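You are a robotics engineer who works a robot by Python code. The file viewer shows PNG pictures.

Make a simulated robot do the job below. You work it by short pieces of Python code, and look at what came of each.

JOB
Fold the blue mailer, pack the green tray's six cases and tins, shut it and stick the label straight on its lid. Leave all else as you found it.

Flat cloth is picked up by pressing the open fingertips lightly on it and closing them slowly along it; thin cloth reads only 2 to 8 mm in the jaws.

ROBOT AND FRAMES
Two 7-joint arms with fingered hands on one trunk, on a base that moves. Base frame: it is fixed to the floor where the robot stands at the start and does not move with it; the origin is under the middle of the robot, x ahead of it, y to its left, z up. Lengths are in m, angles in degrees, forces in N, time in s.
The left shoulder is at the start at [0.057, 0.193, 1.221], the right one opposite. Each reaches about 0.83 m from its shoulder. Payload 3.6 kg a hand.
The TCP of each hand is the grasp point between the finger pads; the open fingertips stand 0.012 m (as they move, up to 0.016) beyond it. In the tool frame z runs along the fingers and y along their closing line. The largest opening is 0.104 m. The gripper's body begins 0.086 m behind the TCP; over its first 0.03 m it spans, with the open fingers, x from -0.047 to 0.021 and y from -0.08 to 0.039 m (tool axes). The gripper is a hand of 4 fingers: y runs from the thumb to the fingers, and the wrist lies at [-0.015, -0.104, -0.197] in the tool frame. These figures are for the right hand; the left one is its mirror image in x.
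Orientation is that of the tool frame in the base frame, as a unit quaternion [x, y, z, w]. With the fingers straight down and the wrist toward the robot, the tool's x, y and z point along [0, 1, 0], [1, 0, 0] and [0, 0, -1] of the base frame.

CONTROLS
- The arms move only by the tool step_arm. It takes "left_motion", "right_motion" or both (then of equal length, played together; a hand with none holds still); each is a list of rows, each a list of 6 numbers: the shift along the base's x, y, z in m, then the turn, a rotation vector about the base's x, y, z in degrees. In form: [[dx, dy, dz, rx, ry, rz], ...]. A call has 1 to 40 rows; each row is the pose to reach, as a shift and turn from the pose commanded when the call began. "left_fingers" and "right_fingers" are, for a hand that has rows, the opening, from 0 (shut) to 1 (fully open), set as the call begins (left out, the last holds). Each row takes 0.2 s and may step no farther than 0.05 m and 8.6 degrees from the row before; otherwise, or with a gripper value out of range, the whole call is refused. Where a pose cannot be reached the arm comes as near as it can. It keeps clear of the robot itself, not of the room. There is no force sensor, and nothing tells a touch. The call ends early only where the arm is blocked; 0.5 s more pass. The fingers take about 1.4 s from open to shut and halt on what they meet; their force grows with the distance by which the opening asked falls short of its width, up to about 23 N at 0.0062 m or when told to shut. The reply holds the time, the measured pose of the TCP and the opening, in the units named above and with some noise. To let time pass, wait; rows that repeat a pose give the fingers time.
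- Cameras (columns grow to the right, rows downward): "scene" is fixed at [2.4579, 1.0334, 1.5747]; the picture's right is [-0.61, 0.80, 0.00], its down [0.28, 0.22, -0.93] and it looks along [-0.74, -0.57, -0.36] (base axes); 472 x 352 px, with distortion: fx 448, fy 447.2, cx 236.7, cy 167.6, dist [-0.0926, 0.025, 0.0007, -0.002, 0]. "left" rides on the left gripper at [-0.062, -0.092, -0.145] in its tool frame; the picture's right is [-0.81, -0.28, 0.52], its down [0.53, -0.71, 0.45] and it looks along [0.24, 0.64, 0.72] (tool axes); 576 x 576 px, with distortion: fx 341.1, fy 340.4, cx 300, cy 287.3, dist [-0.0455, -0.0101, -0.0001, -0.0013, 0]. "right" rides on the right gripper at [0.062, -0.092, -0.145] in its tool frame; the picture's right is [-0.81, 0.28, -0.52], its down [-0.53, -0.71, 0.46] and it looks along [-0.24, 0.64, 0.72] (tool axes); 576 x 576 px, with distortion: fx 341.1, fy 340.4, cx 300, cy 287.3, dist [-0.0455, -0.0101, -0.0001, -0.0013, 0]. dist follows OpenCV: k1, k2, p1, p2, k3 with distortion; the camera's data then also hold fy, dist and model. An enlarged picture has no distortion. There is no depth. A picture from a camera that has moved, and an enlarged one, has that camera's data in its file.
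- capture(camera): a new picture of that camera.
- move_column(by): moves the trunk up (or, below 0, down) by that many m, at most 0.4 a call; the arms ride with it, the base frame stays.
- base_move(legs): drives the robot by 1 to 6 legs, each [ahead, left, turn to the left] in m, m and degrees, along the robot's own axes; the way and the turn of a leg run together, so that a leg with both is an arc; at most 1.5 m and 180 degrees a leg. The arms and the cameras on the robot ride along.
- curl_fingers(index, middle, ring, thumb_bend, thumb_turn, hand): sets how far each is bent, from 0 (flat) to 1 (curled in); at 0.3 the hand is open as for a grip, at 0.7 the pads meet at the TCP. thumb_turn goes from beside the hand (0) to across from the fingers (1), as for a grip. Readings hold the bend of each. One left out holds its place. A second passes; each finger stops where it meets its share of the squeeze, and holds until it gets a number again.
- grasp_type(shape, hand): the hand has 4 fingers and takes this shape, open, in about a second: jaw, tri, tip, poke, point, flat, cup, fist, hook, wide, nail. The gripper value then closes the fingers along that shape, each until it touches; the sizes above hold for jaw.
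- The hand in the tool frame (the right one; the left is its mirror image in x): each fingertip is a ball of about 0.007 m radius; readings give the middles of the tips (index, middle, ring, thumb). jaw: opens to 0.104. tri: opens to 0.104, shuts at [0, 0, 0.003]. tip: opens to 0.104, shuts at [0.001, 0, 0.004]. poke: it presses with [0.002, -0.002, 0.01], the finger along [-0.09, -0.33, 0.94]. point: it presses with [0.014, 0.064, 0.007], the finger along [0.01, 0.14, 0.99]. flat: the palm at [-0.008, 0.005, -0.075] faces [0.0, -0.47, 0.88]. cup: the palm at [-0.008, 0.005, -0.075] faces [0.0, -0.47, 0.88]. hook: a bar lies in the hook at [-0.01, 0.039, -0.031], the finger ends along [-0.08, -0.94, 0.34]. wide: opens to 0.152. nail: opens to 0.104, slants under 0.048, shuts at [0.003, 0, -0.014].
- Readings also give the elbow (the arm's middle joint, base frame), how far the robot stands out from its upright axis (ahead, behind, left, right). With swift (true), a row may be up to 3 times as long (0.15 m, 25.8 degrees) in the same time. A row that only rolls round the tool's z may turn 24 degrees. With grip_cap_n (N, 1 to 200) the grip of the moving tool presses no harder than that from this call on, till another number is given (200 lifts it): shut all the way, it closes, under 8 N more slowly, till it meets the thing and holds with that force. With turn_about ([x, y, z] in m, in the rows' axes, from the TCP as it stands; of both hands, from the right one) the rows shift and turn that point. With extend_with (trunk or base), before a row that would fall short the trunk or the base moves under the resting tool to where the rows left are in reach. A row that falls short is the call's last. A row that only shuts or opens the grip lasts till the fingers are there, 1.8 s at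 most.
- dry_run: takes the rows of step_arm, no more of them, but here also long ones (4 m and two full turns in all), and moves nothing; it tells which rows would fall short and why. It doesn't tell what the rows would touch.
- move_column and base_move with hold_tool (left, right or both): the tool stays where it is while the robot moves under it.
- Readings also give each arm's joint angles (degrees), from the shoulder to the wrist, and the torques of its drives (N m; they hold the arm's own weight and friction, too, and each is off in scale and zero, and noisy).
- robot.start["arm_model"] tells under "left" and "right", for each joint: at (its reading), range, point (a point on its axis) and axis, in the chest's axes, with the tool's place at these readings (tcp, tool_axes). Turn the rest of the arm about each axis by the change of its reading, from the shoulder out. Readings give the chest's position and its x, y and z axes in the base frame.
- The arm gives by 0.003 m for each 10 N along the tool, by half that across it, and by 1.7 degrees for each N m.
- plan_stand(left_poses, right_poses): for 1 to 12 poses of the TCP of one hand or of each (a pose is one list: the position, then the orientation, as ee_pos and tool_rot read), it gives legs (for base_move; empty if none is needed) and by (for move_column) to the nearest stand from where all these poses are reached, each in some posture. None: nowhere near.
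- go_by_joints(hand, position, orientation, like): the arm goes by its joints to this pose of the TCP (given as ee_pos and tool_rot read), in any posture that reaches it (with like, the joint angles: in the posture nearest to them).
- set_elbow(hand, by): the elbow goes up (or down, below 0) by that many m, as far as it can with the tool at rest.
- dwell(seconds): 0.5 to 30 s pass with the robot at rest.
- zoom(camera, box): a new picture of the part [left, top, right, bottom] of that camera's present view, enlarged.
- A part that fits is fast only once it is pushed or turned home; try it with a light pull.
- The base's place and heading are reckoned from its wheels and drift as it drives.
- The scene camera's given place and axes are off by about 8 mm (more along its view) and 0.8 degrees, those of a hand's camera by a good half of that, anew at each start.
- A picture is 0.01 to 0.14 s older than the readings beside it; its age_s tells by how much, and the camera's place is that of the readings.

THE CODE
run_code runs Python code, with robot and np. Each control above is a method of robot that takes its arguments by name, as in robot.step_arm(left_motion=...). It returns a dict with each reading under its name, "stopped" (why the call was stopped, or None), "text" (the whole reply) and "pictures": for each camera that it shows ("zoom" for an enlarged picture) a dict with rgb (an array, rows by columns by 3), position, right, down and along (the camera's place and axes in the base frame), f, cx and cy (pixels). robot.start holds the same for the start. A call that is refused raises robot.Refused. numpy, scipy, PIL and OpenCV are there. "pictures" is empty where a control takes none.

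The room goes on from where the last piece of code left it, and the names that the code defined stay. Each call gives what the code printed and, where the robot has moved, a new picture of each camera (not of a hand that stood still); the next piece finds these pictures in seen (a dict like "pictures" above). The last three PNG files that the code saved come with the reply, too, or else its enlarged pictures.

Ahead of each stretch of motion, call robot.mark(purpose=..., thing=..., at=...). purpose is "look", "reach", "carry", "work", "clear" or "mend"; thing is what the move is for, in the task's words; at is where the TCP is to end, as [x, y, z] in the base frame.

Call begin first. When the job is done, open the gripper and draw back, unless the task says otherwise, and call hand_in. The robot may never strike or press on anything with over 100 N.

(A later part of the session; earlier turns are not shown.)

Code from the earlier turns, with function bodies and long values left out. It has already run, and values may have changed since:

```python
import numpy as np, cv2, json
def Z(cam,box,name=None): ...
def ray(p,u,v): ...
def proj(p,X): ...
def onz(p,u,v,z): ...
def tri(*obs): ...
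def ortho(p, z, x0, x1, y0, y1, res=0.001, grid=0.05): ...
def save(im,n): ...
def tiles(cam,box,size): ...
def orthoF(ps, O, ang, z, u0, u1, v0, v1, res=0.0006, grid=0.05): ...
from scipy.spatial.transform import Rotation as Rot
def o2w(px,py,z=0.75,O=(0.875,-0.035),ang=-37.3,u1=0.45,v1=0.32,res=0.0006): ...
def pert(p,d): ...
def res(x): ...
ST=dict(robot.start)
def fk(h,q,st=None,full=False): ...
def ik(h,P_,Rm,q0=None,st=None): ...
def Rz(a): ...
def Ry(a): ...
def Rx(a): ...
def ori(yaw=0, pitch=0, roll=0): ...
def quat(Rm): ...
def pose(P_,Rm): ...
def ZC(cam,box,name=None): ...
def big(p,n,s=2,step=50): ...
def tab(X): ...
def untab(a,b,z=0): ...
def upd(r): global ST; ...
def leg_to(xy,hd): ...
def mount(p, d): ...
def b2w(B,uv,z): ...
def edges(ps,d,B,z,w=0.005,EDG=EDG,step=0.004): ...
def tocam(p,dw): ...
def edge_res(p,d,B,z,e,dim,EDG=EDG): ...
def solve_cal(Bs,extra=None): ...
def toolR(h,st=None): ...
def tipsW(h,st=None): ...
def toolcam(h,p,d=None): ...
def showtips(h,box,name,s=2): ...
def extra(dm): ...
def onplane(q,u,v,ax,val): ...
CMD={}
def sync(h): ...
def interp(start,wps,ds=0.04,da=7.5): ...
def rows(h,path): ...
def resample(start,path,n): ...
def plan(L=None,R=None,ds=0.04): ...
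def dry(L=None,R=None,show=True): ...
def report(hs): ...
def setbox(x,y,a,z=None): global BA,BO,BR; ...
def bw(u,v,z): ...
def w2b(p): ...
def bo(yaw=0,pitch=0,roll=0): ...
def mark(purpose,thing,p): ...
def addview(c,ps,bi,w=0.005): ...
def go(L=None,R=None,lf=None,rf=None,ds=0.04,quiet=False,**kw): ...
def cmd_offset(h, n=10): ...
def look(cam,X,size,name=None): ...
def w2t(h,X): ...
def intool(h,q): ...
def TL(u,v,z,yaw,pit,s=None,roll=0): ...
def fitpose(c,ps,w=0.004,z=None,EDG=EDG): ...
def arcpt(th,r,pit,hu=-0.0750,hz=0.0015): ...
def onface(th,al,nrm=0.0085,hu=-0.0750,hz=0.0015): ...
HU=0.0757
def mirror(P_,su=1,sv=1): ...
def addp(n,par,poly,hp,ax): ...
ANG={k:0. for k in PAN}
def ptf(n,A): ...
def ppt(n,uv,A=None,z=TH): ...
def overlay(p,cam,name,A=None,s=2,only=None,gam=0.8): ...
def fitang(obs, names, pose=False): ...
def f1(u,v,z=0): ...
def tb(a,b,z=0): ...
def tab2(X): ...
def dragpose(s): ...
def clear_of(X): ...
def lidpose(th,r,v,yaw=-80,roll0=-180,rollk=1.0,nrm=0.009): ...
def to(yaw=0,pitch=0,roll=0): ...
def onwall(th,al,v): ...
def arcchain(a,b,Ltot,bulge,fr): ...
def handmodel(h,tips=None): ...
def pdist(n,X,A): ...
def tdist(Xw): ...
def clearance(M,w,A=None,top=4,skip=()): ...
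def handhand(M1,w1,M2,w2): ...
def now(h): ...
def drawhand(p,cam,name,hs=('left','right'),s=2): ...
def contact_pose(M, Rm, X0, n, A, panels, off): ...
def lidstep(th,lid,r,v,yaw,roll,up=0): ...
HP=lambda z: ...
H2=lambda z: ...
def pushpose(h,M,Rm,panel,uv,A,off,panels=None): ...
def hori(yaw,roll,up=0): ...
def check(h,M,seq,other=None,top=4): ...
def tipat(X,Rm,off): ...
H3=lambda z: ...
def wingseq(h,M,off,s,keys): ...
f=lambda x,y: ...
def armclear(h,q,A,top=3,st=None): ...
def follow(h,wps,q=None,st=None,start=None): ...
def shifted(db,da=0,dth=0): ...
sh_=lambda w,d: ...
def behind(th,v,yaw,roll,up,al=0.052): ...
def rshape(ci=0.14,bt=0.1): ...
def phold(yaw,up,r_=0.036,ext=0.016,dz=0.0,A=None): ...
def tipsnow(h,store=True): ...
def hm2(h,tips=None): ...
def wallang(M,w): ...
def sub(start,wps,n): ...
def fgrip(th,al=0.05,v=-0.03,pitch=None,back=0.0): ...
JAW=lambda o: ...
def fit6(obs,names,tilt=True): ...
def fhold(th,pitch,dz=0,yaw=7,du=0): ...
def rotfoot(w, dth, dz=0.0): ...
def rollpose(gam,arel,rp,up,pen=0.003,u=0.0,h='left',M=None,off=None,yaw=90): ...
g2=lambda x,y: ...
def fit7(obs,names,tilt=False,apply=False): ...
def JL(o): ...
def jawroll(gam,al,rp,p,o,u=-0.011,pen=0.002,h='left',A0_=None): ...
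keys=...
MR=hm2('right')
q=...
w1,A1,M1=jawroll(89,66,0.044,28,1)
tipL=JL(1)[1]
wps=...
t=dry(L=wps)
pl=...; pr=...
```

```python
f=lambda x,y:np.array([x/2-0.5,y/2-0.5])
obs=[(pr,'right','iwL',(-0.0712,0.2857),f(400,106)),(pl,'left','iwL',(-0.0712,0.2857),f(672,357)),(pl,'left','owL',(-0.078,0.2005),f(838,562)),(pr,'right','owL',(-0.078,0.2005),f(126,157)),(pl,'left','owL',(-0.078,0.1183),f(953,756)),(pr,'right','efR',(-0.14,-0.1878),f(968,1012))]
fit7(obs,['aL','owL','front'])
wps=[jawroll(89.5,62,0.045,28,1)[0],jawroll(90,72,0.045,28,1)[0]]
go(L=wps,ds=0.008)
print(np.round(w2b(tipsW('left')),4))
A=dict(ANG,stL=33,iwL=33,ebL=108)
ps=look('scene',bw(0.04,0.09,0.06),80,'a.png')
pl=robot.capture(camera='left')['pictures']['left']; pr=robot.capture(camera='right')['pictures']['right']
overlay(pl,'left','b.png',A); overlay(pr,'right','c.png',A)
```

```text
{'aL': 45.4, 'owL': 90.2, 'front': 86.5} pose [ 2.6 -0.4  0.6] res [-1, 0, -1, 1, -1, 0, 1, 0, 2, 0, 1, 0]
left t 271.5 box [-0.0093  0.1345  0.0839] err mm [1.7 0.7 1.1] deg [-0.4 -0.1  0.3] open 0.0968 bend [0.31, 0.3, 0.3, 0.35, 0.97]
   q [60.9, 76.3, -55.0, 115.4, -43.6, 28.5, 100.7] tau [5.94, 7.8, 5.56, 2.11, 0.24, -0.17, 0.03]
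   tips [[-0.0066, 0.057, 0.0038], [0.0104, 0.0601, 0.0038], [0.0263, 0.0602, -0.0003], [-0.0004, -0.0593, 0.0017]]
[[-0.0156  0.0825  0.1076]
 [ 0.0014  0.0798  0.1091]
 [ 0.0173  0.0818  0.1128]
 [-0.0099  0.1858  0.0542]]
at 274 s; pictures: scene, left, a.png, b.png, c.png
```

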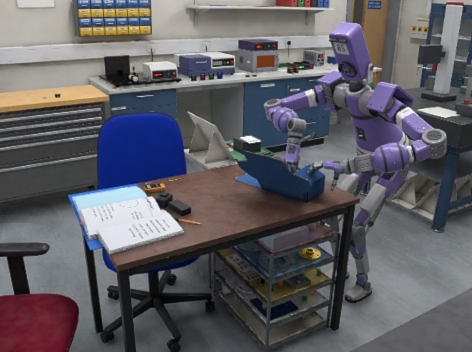

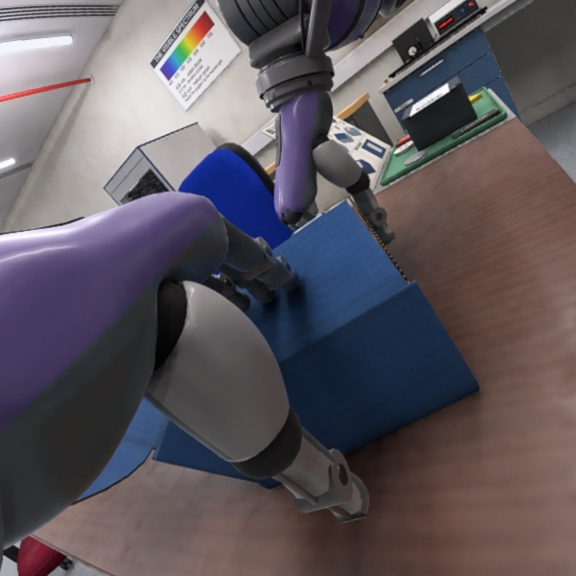

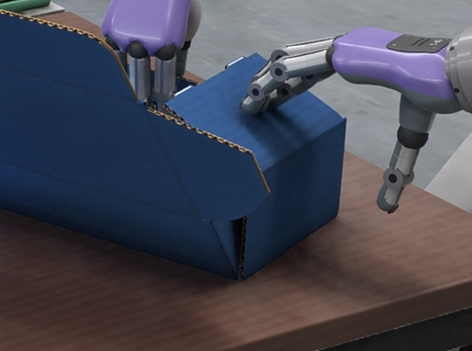

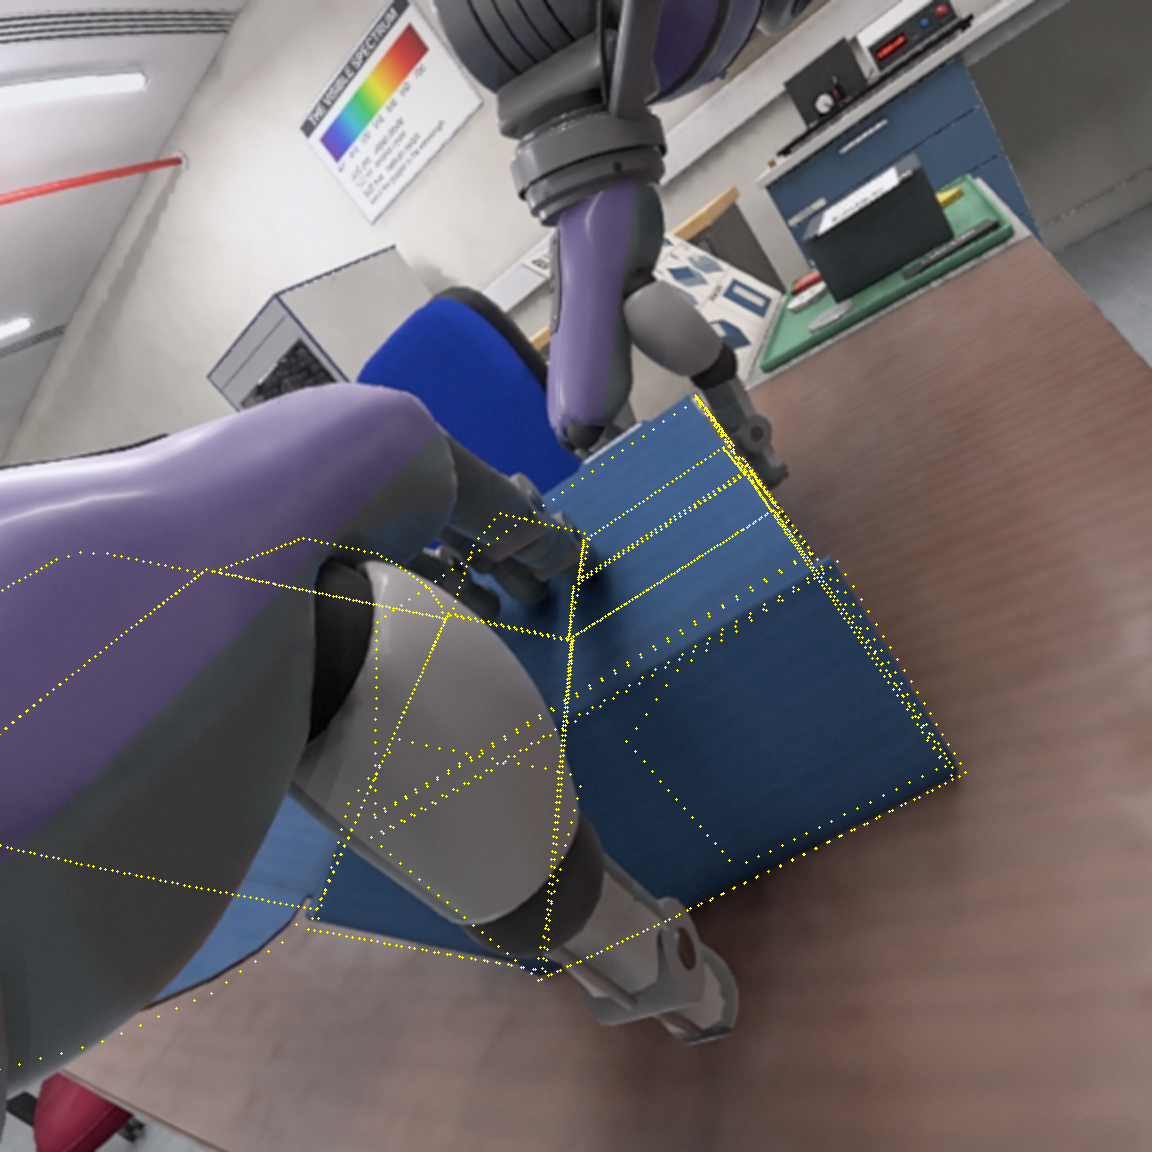

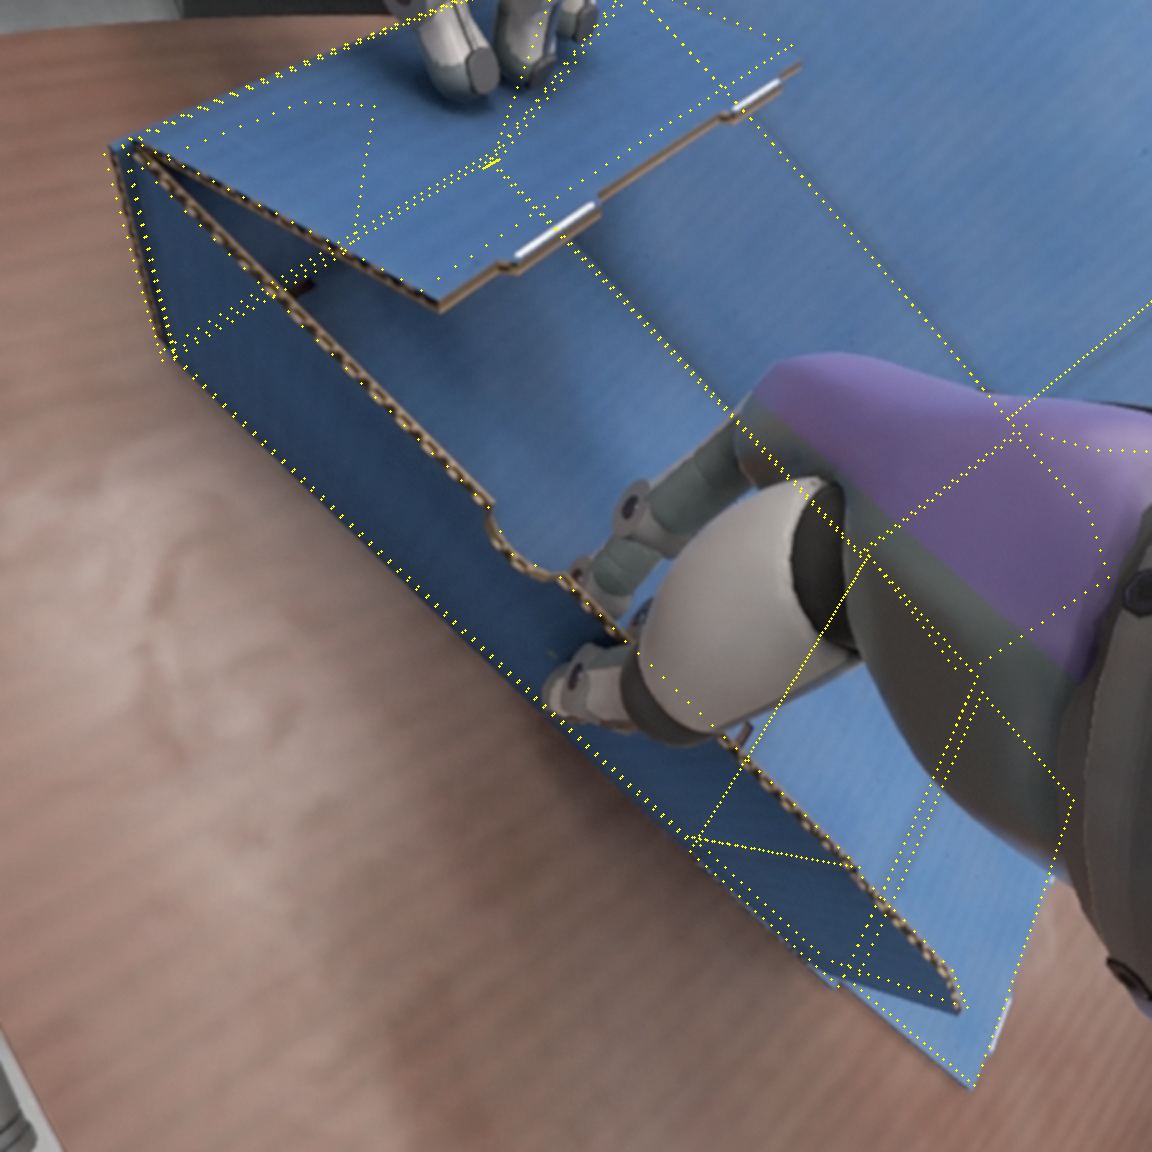

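```python
obs=[(pr,'right','iwL',(-0.0712,0.2857),f(440,306)),(pr,'right','iwL',(0.0712,0.2857),f(800,65)),(pl,'left','iwL',(-0.0712,0.2857),f(695,396)),(pl,'left','owL',(-0.078,0.2005),f(829,561)),(pr,'right','owL',(-0.078,0.2005),f(112,150)),(pl,'left','owL',(-0.078,0.1183),f(958,775)),(pr,'right','efR',(-0.14,-0.1878),f(960,1012)),(pr,'right','iwR',(-0.0712,-0.2857),f(972,1088)),(pl,'left','back',(0.157,0.1153),f(308,917)),(pl,'left','back',(0.0757,0.1153),f(540,975))]
fit7(obs,['aL','owL','front','back'],apply=True)
ps=look('scene',bw(0.08,-0.05,0.08),130,None); overlay(ps,'scene','a.png')
pz=look('left',bw(0.06,-0.15,0.07),160,None); overlay(pz,'left','b.png')
pz2=look('right',bw(0.06,-0.15,0.07),300,None); overlay(pz2,'right','c.png')
```

```text
{'aL': 66.9, 'owL': 91.1, 'front': 90.2, 'back': 54.2} pose [ 0.9 -0.7 -0.5] res [-1, 0, 0, -2, 0, 4, 0, 1, 2, 2, 2, 2, 3, 1, -1, 0, 0, 0, 0, -1]
table [0.2161 0.4155 0.    ] 22.9
at 280 s; pictures: a.png, b.png, c.png
```

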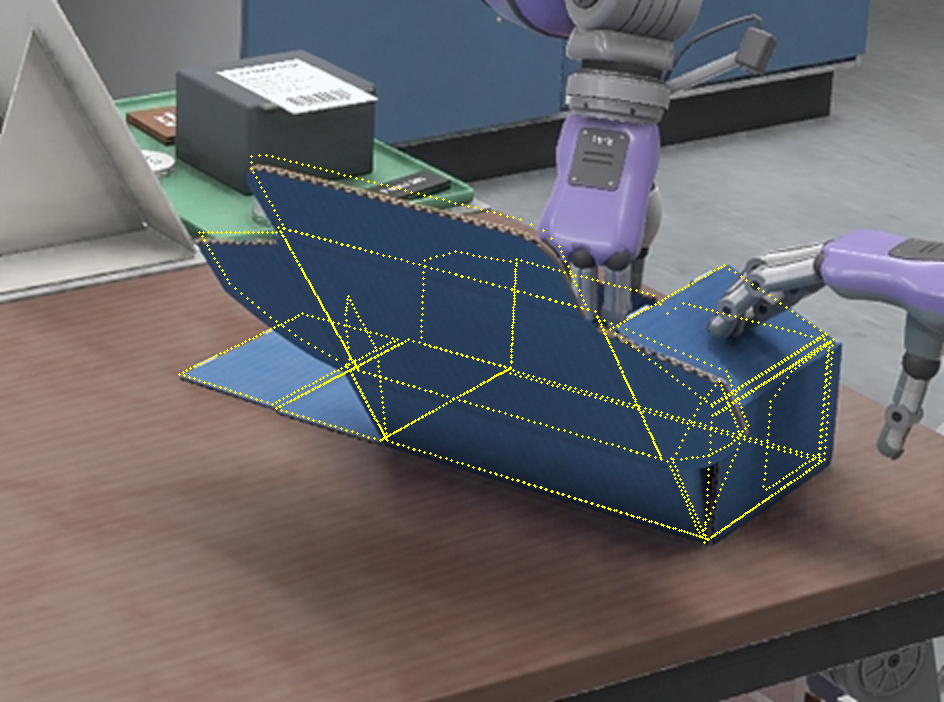

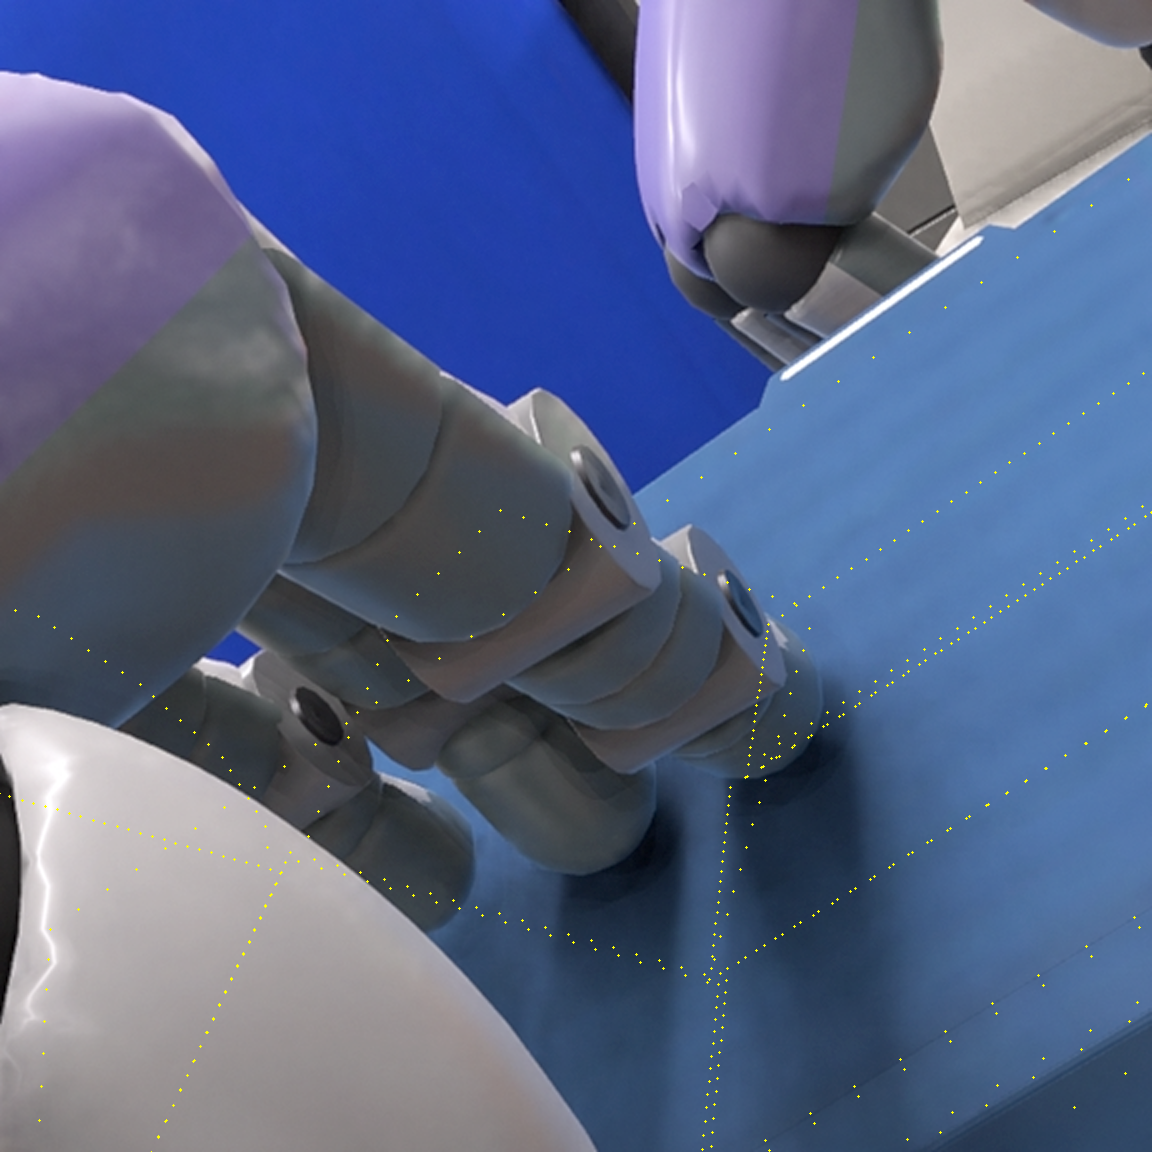

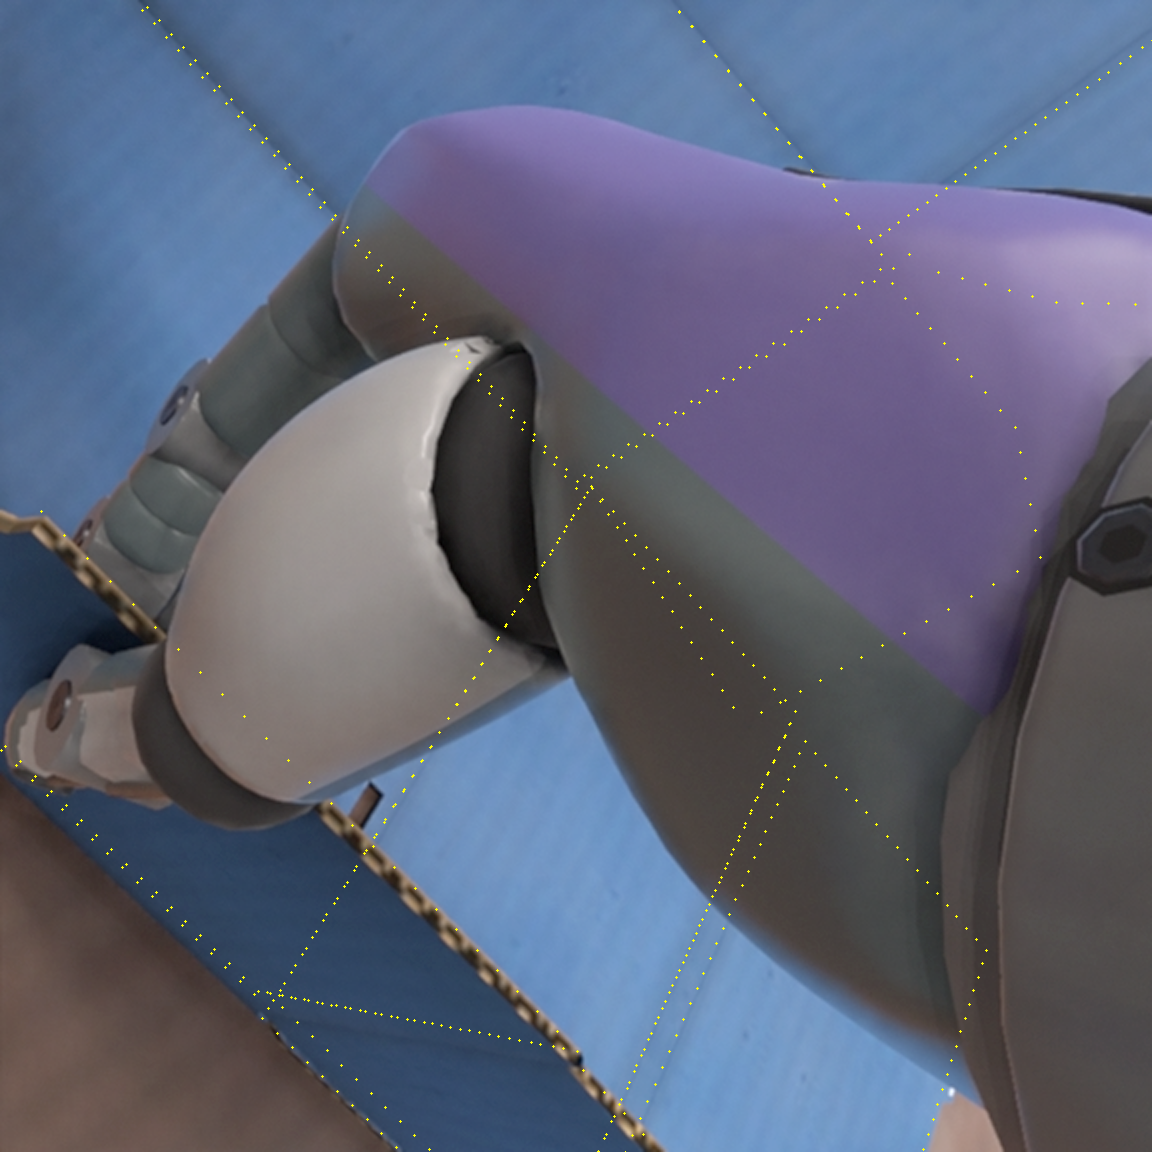

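```python
def eargrip(back,ear,tau,al=0.045,out=0.045,backoff=0.0,rho=0.0,A0_=None):
    A=dict(A0_ or ANG,back=back,ebR=ear); R_,t=ptf('ebR',A)
    h_=R_[:,0]; e_=-R_[:,1]; n_=-R_[:,2]
    z=-(np.cos(np.radians(tau))*h_+np.sin(np.radians(tau))*e_); y=n_; x=np.cross(y,z)
    Rm=BR@np.c_[x,y,z]@Rx(rho); X=BO+BR@ppt('ebR',(HU+al,-(0.1153+out)),A,z=0.0015)[0]
    return (X-Rm@np.array([0,0,0.003+backoff]),Rm),A
MLn=hm2('left'); wl=now('left')
for tau in (35,45,55):
    print('tau',tau); q=ST['right_joint angles']
    for back,ear,bo_,o in [(54,55,0.06,0.6),(54,55,0.03,0.6),(54,55,0,0.6),(54,55,0,0.03),(70,58,0,0.03),(90,60,0,0.03),(90,75,0,0.03),(90,90,0,0.03)]:
        w,A=eargrip(back,ear,tau,backoff=bo_); M=hm2('right',JAW(o))
        q,e,an=follow('right',[w],q,start=CMD['right'] if bo_==0.06 else prev)[0]; prev=w
        print(back,ear,bo_,np.round(q).astype(int),round(e,1),np.round(w2b(w[0]),3),clearance(M,w,A,3,skip=('ebR',) if o<0.1 else ()),handhand(M,w,MLn,wl),armclear('right',q,A,1)[0])
```

```text
tau 35
54 55 0.06 [108  21 -75  73  58 -92  89] 0.0 [ 0.079 -0.162  0.119] [(38.8, 'ebR', 'middleT'), (45.1, 'dfR', 'indexT'), (77.3, 'back', 'indexT')] (199, 'thumb6', 'ring7') [(183, 'dfR', 9)]
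54 55 0.03 [106  21 -76  74  56 -90  91] 0.0 [ 0.076 -0.152  0.091] [(29.7, 'ebR', 'middleT'), (44.0, 'dfR', 'index7'), (61.1, 'back', 'indexT')] (188, 'thumb6', 'ring7') [(166, 'dfR', 9)]
54 55 0 [103  20 -78  74  55 -87  93] 0.0 [ 0.073 -0.142  0.062] [(29.7, 'ebR', 'middleT'), (35.1, 'owR', 'middleT'), (38.0, 'table', 'middleT')] (180, 'thumb6', 'ringT') [(148, 'ebR', 9)]
54 55 0 [103  20 -78  74  55 -87  93] 0.0 [ 0.073 -0.142  0.062] [(32.7, 'back', 'indexT'), (41.2, 'dfR', 'index3'), (44.4, 'owR', 'middle7')] (190, 'cam', 'ring5') [(148, 'ebR', 9)]
70 58 0 [ 97  30 -78  96  39 -82 110] 0.0 [ 0.055 -0.14   0.06 ] [(32.6, 'back', 'indexT'), (39.5, 'owR', 'ringT'), (41.9, 'dfR', 'index5')] (168, 'cam', 'ring6') [(126, 'front', 8)]
90 60 0 [ 86  39 -80 111  12 -74 129] 0.0 [ 0.035 -0.139  0.049] [(22.9, 'owR', 'ringT'), (25.9, 'table', 'ringT'), (30.0, 'efR', 'palm')] (154, 'cam', 'middle6') [(78, 'front', 9)]
90 75 0 [ 84  30 -79 109   8 -92 139] 0.0 [ 0.031 -0.127  0.049] [(22.9, 'owR', 'ringT'), (23.2, 'front', 'palm'), (24.0, 'efR', 'palm')] (125, 'cam', 'middle6') [(75, 'front', 9)]
90 90 0 [  83   21  -78  104    6 -107  147] 0.0 [ 0.029 -0.115  0.049] [(18.8, 'front', 'palm'), (20.3, 'efR', 'palm'), (22.9, 'owR', 'ringT')] (82, 'wrist', 'index5') [(50, 'iwL', 9)]
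tau 45
54 55 0.06 [104  29 -72  85  56 -86  97] 0.0 [ 0.069 -0.167  0.117] [(38.2, 'ebR', 'middleT'), (55.5, 'dfR', 'indexT'), (84.0, 'back', 'indexT')] (202, 'thumb6', 'ring7') [(192, 'efR', 6)]
54 55 0.03 [101  28 -73  84  53 -84  99] 0.0 [ 0.071 -0.154  0.09 ] [(29.7, 'ebR', 'indexT'), (49.2, 'dfR', 'indexT'), (60.0, 'owR', 'ringT')] (190, 'thumb6', 'ring7') [(168, 'efR', 6)]
54 55 0 [ 99  26 -75  83  51 -82 100] 0.0 [ 0.072 -0.142  0.062] [(29.7, 'ebR', 'middleT'), (32.6, 'owR', 'ringT'), (35.3, 'stR', 'ringT')] (181, 'thumb6', 'ringT') [(144, 'efR', 6)]
54 55 0 [ 99  26 -75  83  51 -82 100] 0.0 [ 0.072 -0.142  0.062] [(33.3, 'back', 'indexT'), (41.7, 'owR', 'ring7'), (44.3, 'dfR', 'index7')] (199, 'cam', 'ring6') [(144, 'efR', 6)]
70 58 0 [ 92  35 -75 102  33 -75 117] 0.0 [ 0.054 -0.14   0.059] [(33.2, 'back', 'indexT'), (34.9, 'owR', 'ringT'), (37.9, 'table', 'ringT')] (179, 'cam', 'middle6') [(110, 'front', 9)]
90 60 0 [ 78  42 -76 112   2 -65 135] 0.0 [ 0.035 -0.139  0.049] [(11.4, 'efR', 'palm'), (18.1, 'front', 'ringw'), (18.8, 'owR', 'ringT')] (168, 'cam', 'index6') [(68, 'front', 9)]
90 75 0 [ 76  33 -75 112  -5 -86 143] 0.0 [ 0.03  -0.127  0.049] [(6.0, 'efR', 'palm'), (6.4, 'front', 'palm'), (18.8, 'owR', 'ringT')] (133, 'cam', 'index6') [(64, 'front', 9)]
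90 90 0 [  74   22  -74  106   -9 -102  149] 0.0 [ 0.029 -0.115  0.049] [(1.8, 'front', 'palm'), (4.6, 'efR', 'palm'), (18.8, 'owR', 'ringT')] (88, 'wrist', 'index6') [(42, 'iwL', 9)]
tau 55
54 55 0.06 [ 98  36 -69  95  52 -79 105] 0.0 [ 0.059 -0.171  0.114] [(38.3, 'ebR', 'indexT'), (65.5, 'dfR', 'indexT'), (79.6, 'iwR', 'ringT')] (205, 'thumb6', 'ring7') [(181, 'efR', 7)]
54 55 0.03 [ 96  34 -70  93  49 -77 106] 0.0 [ 0.066 -0.157  0.088] [(29.7, 'ebR', 'indexT'), (53.9, 'owR', 'ringT'), (53.9, 'stR', 'ringT')] (192, 'thumb6', 'ring7') [(156, 'efR', 7)]
54 55 0 [ 94  31 -72  90  46 -75 108] 0.0 [ 0.072 -0.143  0.062] [(28.1, 'owR', 'ringT'), (29.7, 'ebR', 'middleT'), (30.7, 'stR', 'ring7')] (181, 'thumb6', 'ringT') [(131, 'efR', 7)]
54 55 0 [ 94  31 -72  90  46 -75 108] 0.0 [ 0.072 -0.143  0.062] [(34.0, 'back', 'indexT'), (36.9, 'owR', 'ring7'), (39.9, 'table', 'ring7')] (201, 'thumb5', 'ringT') [(131, 'efR', 7)]
70 58 0 [ 85  39 -72 106  25 -68 123] 0.0 [ 0.054 -0.14   0.059] [(30.5, 'owR', 'ringT'), (33.5, 'table', 'ringT'), (34.0, 'back', 'indexT')] (188, 'cam', 'middle6') [(93, 'front', 9)]
90 60 0 [ 69  43 -69 111 -10 -56 142] 0.0 [ 0.035 -0.139  0.048] [(-6.7, 'efR', 'palm'), (10.1, 'front', 'ringw'), (15.3, 'owR', 'ringT')] (182, 'cam', 'index7') [(61, 'front', 9)]
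90 75 0 [ 65  33 -68 112 -18 -77 147] 0.0 [ 0.03  -0.128  0.048] [(-10.9, 'efR', 'palm'), (-2.2, 'front', 'palm'), (15.3, 'owR', 'ringT')] (141, 'cam', 'index6') [(57, 'front', 9)]
90 90 0 [ 64  22 -68 107 -25 -95 150] 0.0 [ 0.028 -0.115  0.048] [(-14.7, 'front', 'palm'), (-3.7, 'efR', 'palm'), (15.3, 'owR', 'ringT')] (96, 'wrist', 'index7') [(42, 'front', 9)]
at 280 s; pictures: none, as the robot has not moved
```

```python
TAU=28
c=CMD['right']
pre,_=eargrip(54,55,TAU,backoff=0.062)
def blend(a,b,t): 
    rv=Rot.from_matrix(b@a.T).as_rotvec(); return Rot.from_rotvec(rv*t).as_matrix()@a
w0=sh_(c,(-0.004,0,0.001)); w1=sh_(c,(-0.010,0,0.008)); w2=(sh_(c,(-0.012,-0.003,0.045))[0],blend(c[1],pre[1],0.05)); w3=(bw(-0.055,-0.065,0.125),blend(c[1],pre[1],0.25)); w4=(bw(0.02,-0.125,0.14),blend(c[1],pre[1],0.7))
wps=[w0+(0.002,),w1+(0.005,),w2+(0.015,),w3+(0.03,),w4,pre]
M=hm2('right',JAW(0.7))
for p in interp(c,wps,0.04): print(np.round(w2b(p[0]),3),clearance(M,p,dict(ANG,front=80),2),handhand(M,p,MLn,wl))
t=dry(R=wps)
if t.startswith('every'):
    mark('reach','back-right ear of the mailer',eargrip(54,55,TAU)[0][0])
    go(R=wps,rf=0.7)
    report(['left'])
    ps=look('scene',bw(0,0,0.05),130,None); overlay(ps,'scene','a.png')
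    pl=robot.capture(camera='left')['pictures']['left']; pr=robot.capture(camera='right')['pictures']['right']
    overlay(pl,'left','b.png'); overlay(pr,'right','c.png')
```

```text
[-0.077 -0.038  0.053] [(16.9, 'front', 'thumb5'), (26.5, 'base', 'middleT')] (85, 'palm', 'index7')
[-0.078 -0.038  0.054] [(18.3, 'front', 'thumb5'), (26.9, 'base', 'middleT')] (85, 'palm', 'index7')
[-0.079 -0.038  0.054] [(19.7, 'front', 'thumb5'), (27.2, 'base', 'middleT')] (85, 'palm', 'index7')
[-0.082 -0.038  0.057] [(23.6, 'front', 'thumb6'), (30.7, 'base', 'middleT')] (85, 'index2', 'indexT')
[-0.085 -0.038  0.061] [(26.7, 'front', 'thumb6'), (34.2, 'base', 'middleT')] (85, 'index2', 'indexT')
[-0.086 -0.039  0.073] [(28.9, 'front', 'indexT'), (46.5, 'base', 'middleT')] (87, 'index3', 'indexT')
[-0.087 -0.04   0.086] [(30.6, 'front', 'indexT'), (52.3, 'iwL', 'index3')] (88, 'index3', 'middle7')
[-0.087 -0.041  0.098] [(32.4, 'front', 'indexT'), (54.7, 'iwL', 'index4')] (91, 'index4', 'middle7')
[-0.071 -0.053  0.111] [(39.1, 'front', 'thumbT'), (65.4, 'efR', 'ringT')] (109, 'index4', 'middle7')
[-0.055 -0.065  0.125] [(47.2, 'front', 'thumbT'), (71.4, 'efR', 'thumbT')] (128, 'index7', 'middle7')
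[-0.04  -0.077  0.128] [(50.0, 'front', 'thumbT'), (66.4, 'ebR', 'ring6')] (145, 'indexT', 'middle7')
[-0.025 -0.089  0.131] [(53.4, 'ebR', 'ring6'), (57.0, 'front', 'thumbT')] (153, 'thumb6', 'index7')
[-0.01  -0.101  0.134] [(43.5, 'ebR', 'middle6'), (67.4, 'front', 'thumbT')] (156, 'thumb6', 'index7')
[ 0.005 -0.113  0.137] [(34.1, 'ebR', 'middle7'), (80.3, 'front', 'thumbT')] (161, 'thumb6', 'middle7')
[ 0.02  -0.125  0.14 ] [(29.2, 'ebR', 'indexT'), (75.0, 'dfR', 'index6')] (167, 'thumb6', 'middle7')
[ 0.042 -0.136  0.134] [(21.5, 'ebR', 'indexT'), (58.3, 'dfR', 'index6')] (173, 'thumb6', 'middle7')
[ 0.064 -0.147  0.127] [(29.2, 'ebR', 'indexT'), (45.0, 'dfR', 'index7')] (182, 'thumb6', 'ring7')
[ 0.086 -0.159  0.121] [(37.6, 'dfR', 'index7'), (45.4, 'ebR', 'middleT')] (194, 'thumb6', 'ring7')
every row is in reach
right t 286.1 box [ 0.0861 -0.1574  0.1208] err mm [0.3 1.3 0.1] deg [-0.2  0.2  0.1] open 0.0713 bend [0.42, 0.42, 0.42, 0.43, 0.99]
   q [111.6, 14.5, -78.2, 62.5, 59.6, -94.5, 82.5] tau [20.12, 0.32, 5.68, 1.52, -0.56, 0.12, 0.04]
   tips [[0.0067, 0.0428, 0.0047], [-0.011, 0.043, 0.0042], [-0.0269, 0.044, 0.0002], [0.0001, -0.0446, 0.003]]
left t 286.1 box [-0.0132  0.1349  0.0849] err mm [-0.2  0.6  2.1] deg [-0.2 -0.1  0.3] open 0.0968 bend [0.31, 0.3, 0.3, 0.35, 0.97]
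   q [60.9, 76.2, -55.3, 115.4, -44.0, 28.4, 101.0] tau [5.2, 8.57, 5.88, 1.45, 0.27, -0.02, 0.02]
   tips [[-0.0066, 0.057, 0.0038], [0.0112, 0.0587, 0.0043], [0.0263, 0.0602, -0.0003], [-0.0004, -0.0593, 0.0017]]
at 289 s; pictures: scene, right, a.png, b.png, c.png
```

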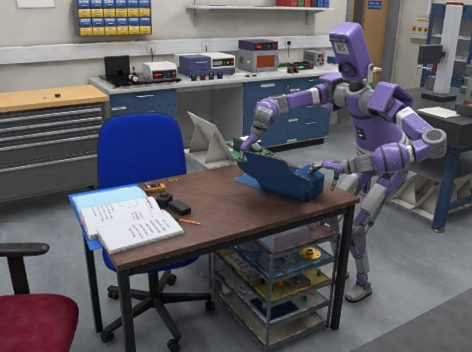

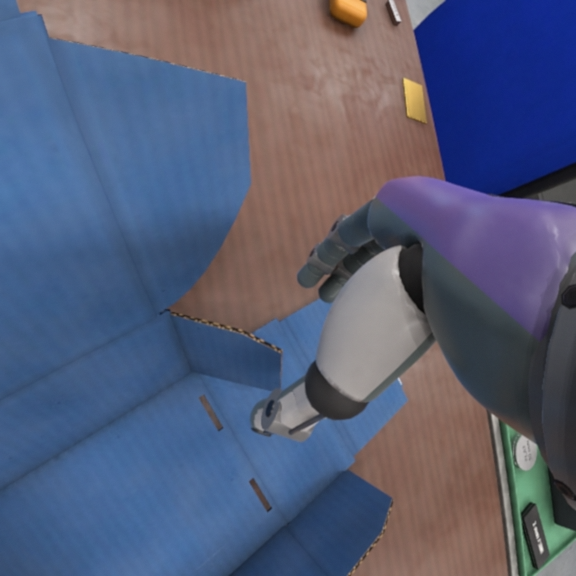

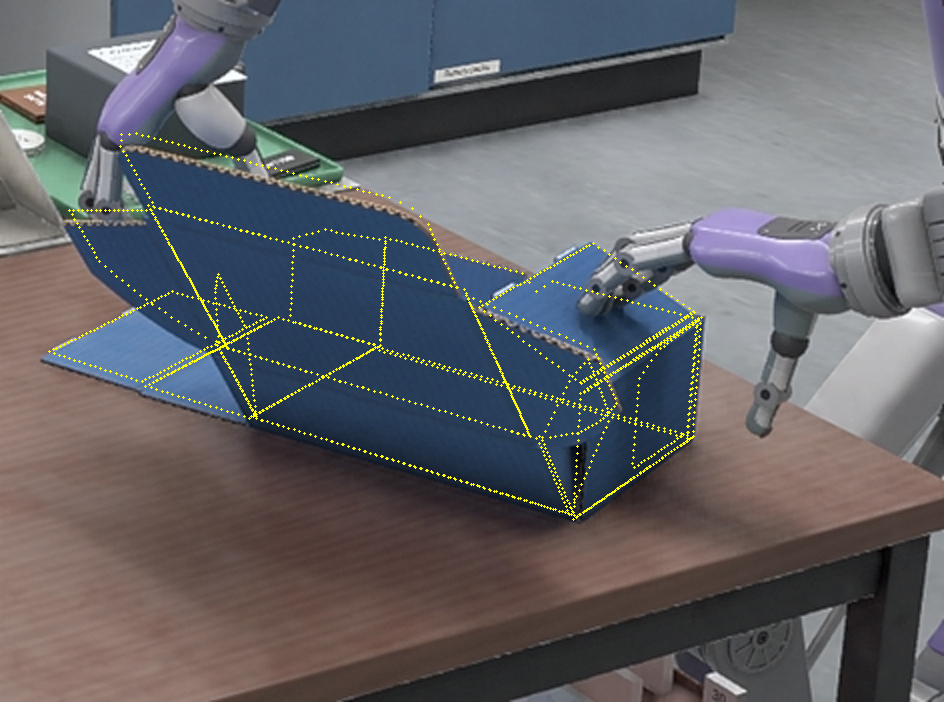

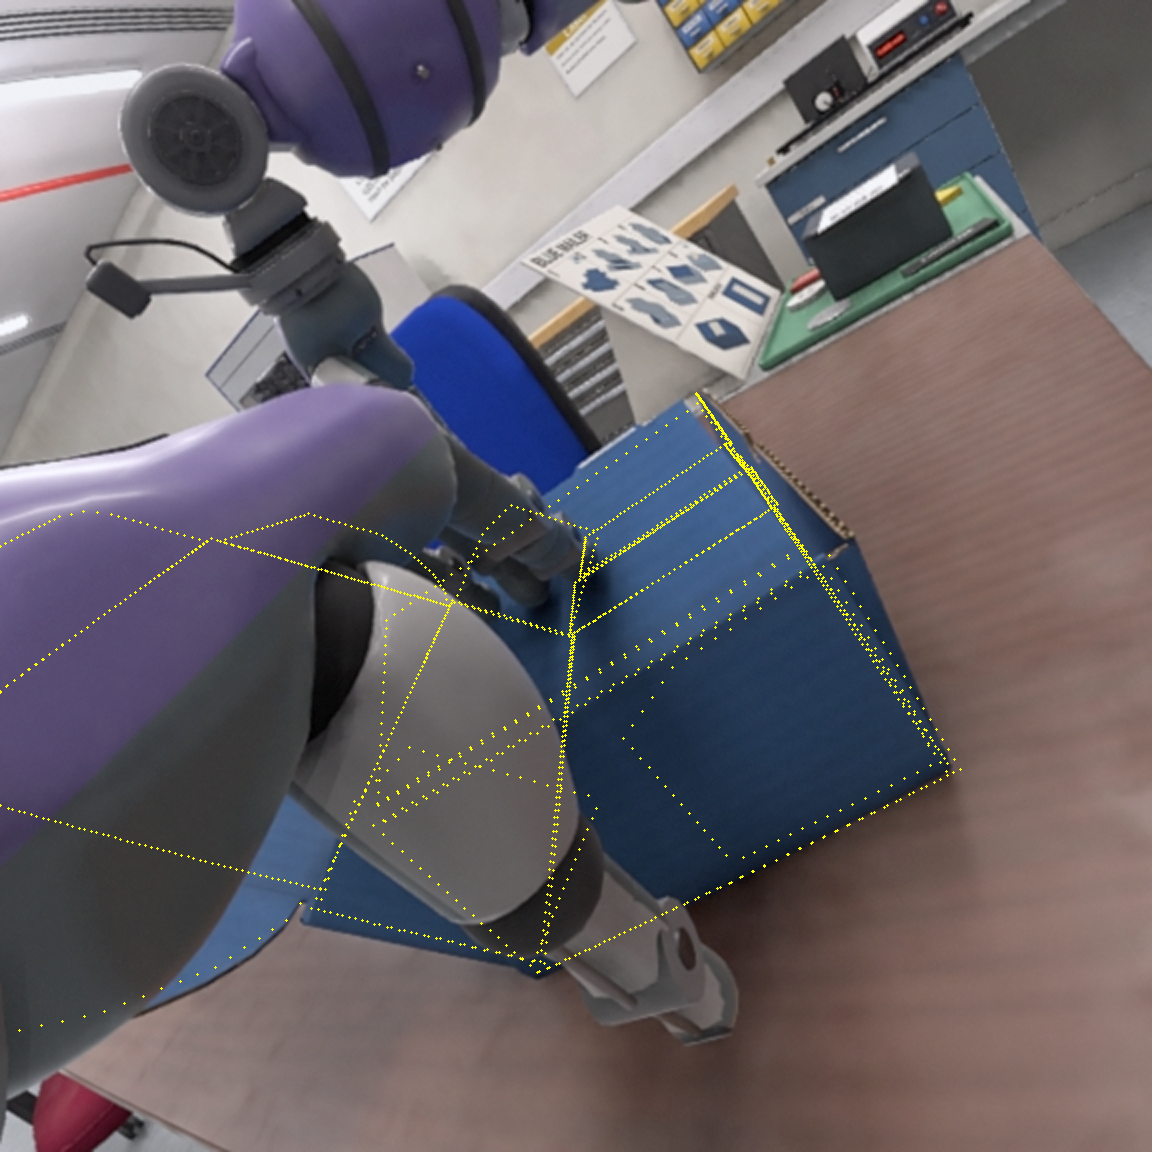

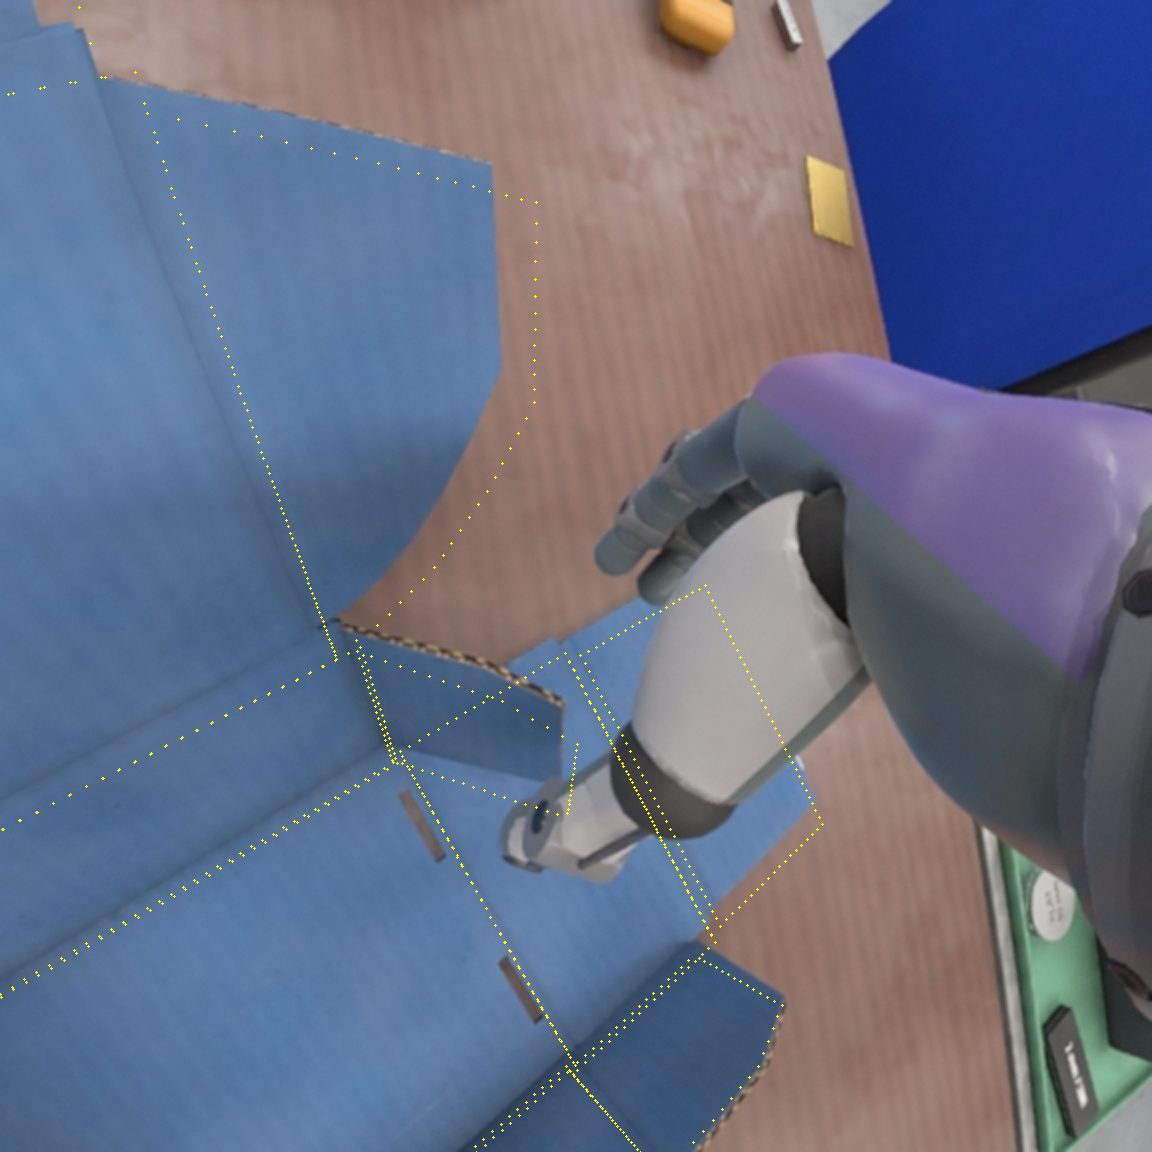

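```python
obs=[(pr,'right','ebR',(0.14,-0.1878),f(562,702)),(pr,'right','ebR',(0.1552,-0.1153),f(342,625)),(pr,'right','ebR',(0.079,-0.1153),f(395,746)),(pr,'right','dfR',(0.275,-0.1794),f(492,163)),(pr,'right','dfR',(0.222,-0.1794),f(502,368)),(pr,'right','efR',(-0.14,-0.1878),f(785,997)),(pr,'right','base',(0.0406,-0.112,0.003),f(422,826)),(pr,'right','base',(-0.0406,-0.112,0.003),f(522,991)),(pr,'right','owR',(0.078,-0.2005),f(555,638)),
(pl,'left','iwL',(-0.0712,0.2857),f(686,400)),(pl,'left','owL',(-0.078,0.2005),f(824,562)),(pl,'left','owL',(-0.078,0.1183),f(952,772)),(pl,'left','back',(0.157,0.1153),f(300,921)),(pl,'left','back',(0.0757,0.1153),f(538,978)),(pl,'left','front',(-0.1577,0.1153),f(854,538))]
fit7(obs,['aL','owL','front','back','ebR','lid'],apply=True)
g,_=eargrip(ANG['back'],ANG['ebR'],TAU); m_,_=eargrip(ANG['back'],ANG['ebR'],TAU,backoff=0.03)
print(np.round(w2b(g[0]),3),clearance(hm2('right',JAW(0.4)),g))
t=dry(R=[m_,g])
if t.startswith('every'):
    mark('reach','back-right ear of the mailer',g[0])
    go(R=[m_,g],rf=0.35,ds=0.02,quiet=True)
    go(R=[g],rf=0.0,grip_cap_n=7)
    report(['left'])
    ps=look('scene',bw(0,0,0.05),130,None); overlay(ps,'scene','a.png')
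    pl=robot.capture(camera='left')['pictures']['left']; pr=robot.capture(camera='right')['pictures']['right']
    overlay(pl,'left','b.png'); overlay(pr,'right','c.png')
```

```text
{'aL': 67.0, 'owL': 89.0, 'front': 82.0, 'back': 52.3, 'ebR': 52.6, 'lid': -0.1} pose [ 4.6 -1.1  1.3] res [2, 0, -1, 0, -5, -2, 0, 0, 0, 1, 2, 3, 0, 0, -1, 0, -1, 0, -1, 1, 0, 0, 0, -1, 2, 1, 0, -4, -1, 0]
table [0.2208 0.4163 0.    ] 24.2
[ 0.076 -0.144  0.062] [(19.3, 'ebR', 'middleT'), (33.2, 'dfR', 'index1'), (38.3, 'owR', 'middleT'), (40.8, 'back', 'indexT')]
every row is in reach
right t 295.0 box [ 0.0757 -0.1425  0.0634] err mm [-0.   1.1  1.7] deg [-0.2  0.1  0.1] open 0.0001 bend [0.71, 0.71, 0.71, 0.68, 1.0]
   q [105.9, 12.4, -79.1, 59.6, 57.5, -89.4, 80.1] tau [20.58, -0.46, 5.51, 1.21, -0.53, -0.03, 0.0]
   tips [[0.0064, 0.0036, 0.0042], [-0.0112, 0.0034, 0.0038], [-0.0277, 0.0004, 0.0014], [0.0009, -0.0096, 0.0024]]
left t 295.0 box [-0.0148  0.1363  0.0849] err mm [-0.2  0.5  2.1] deg [-0.2 -0.1  0.3] open 0.0964 bend [0.31, 0.3, 0.3, 0.35, 0.97]
   q [60.9, 76.2, -55.3, 115.4, -44.1, 28.5, 101.0] tau [5.76, 8.72, 5.36, 1.79, 0.17, -0.11, 0.04]
   tips [[-0.0066, 0.057, 0.0038], [0.0112, 0.0587, 0.0043], [0.0263, 0.0602, -0.0003], [-0.0004, -0.0593, 0.0017]]
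at 298 s; pictures: scene, right, a.png, b.png, c.png
```

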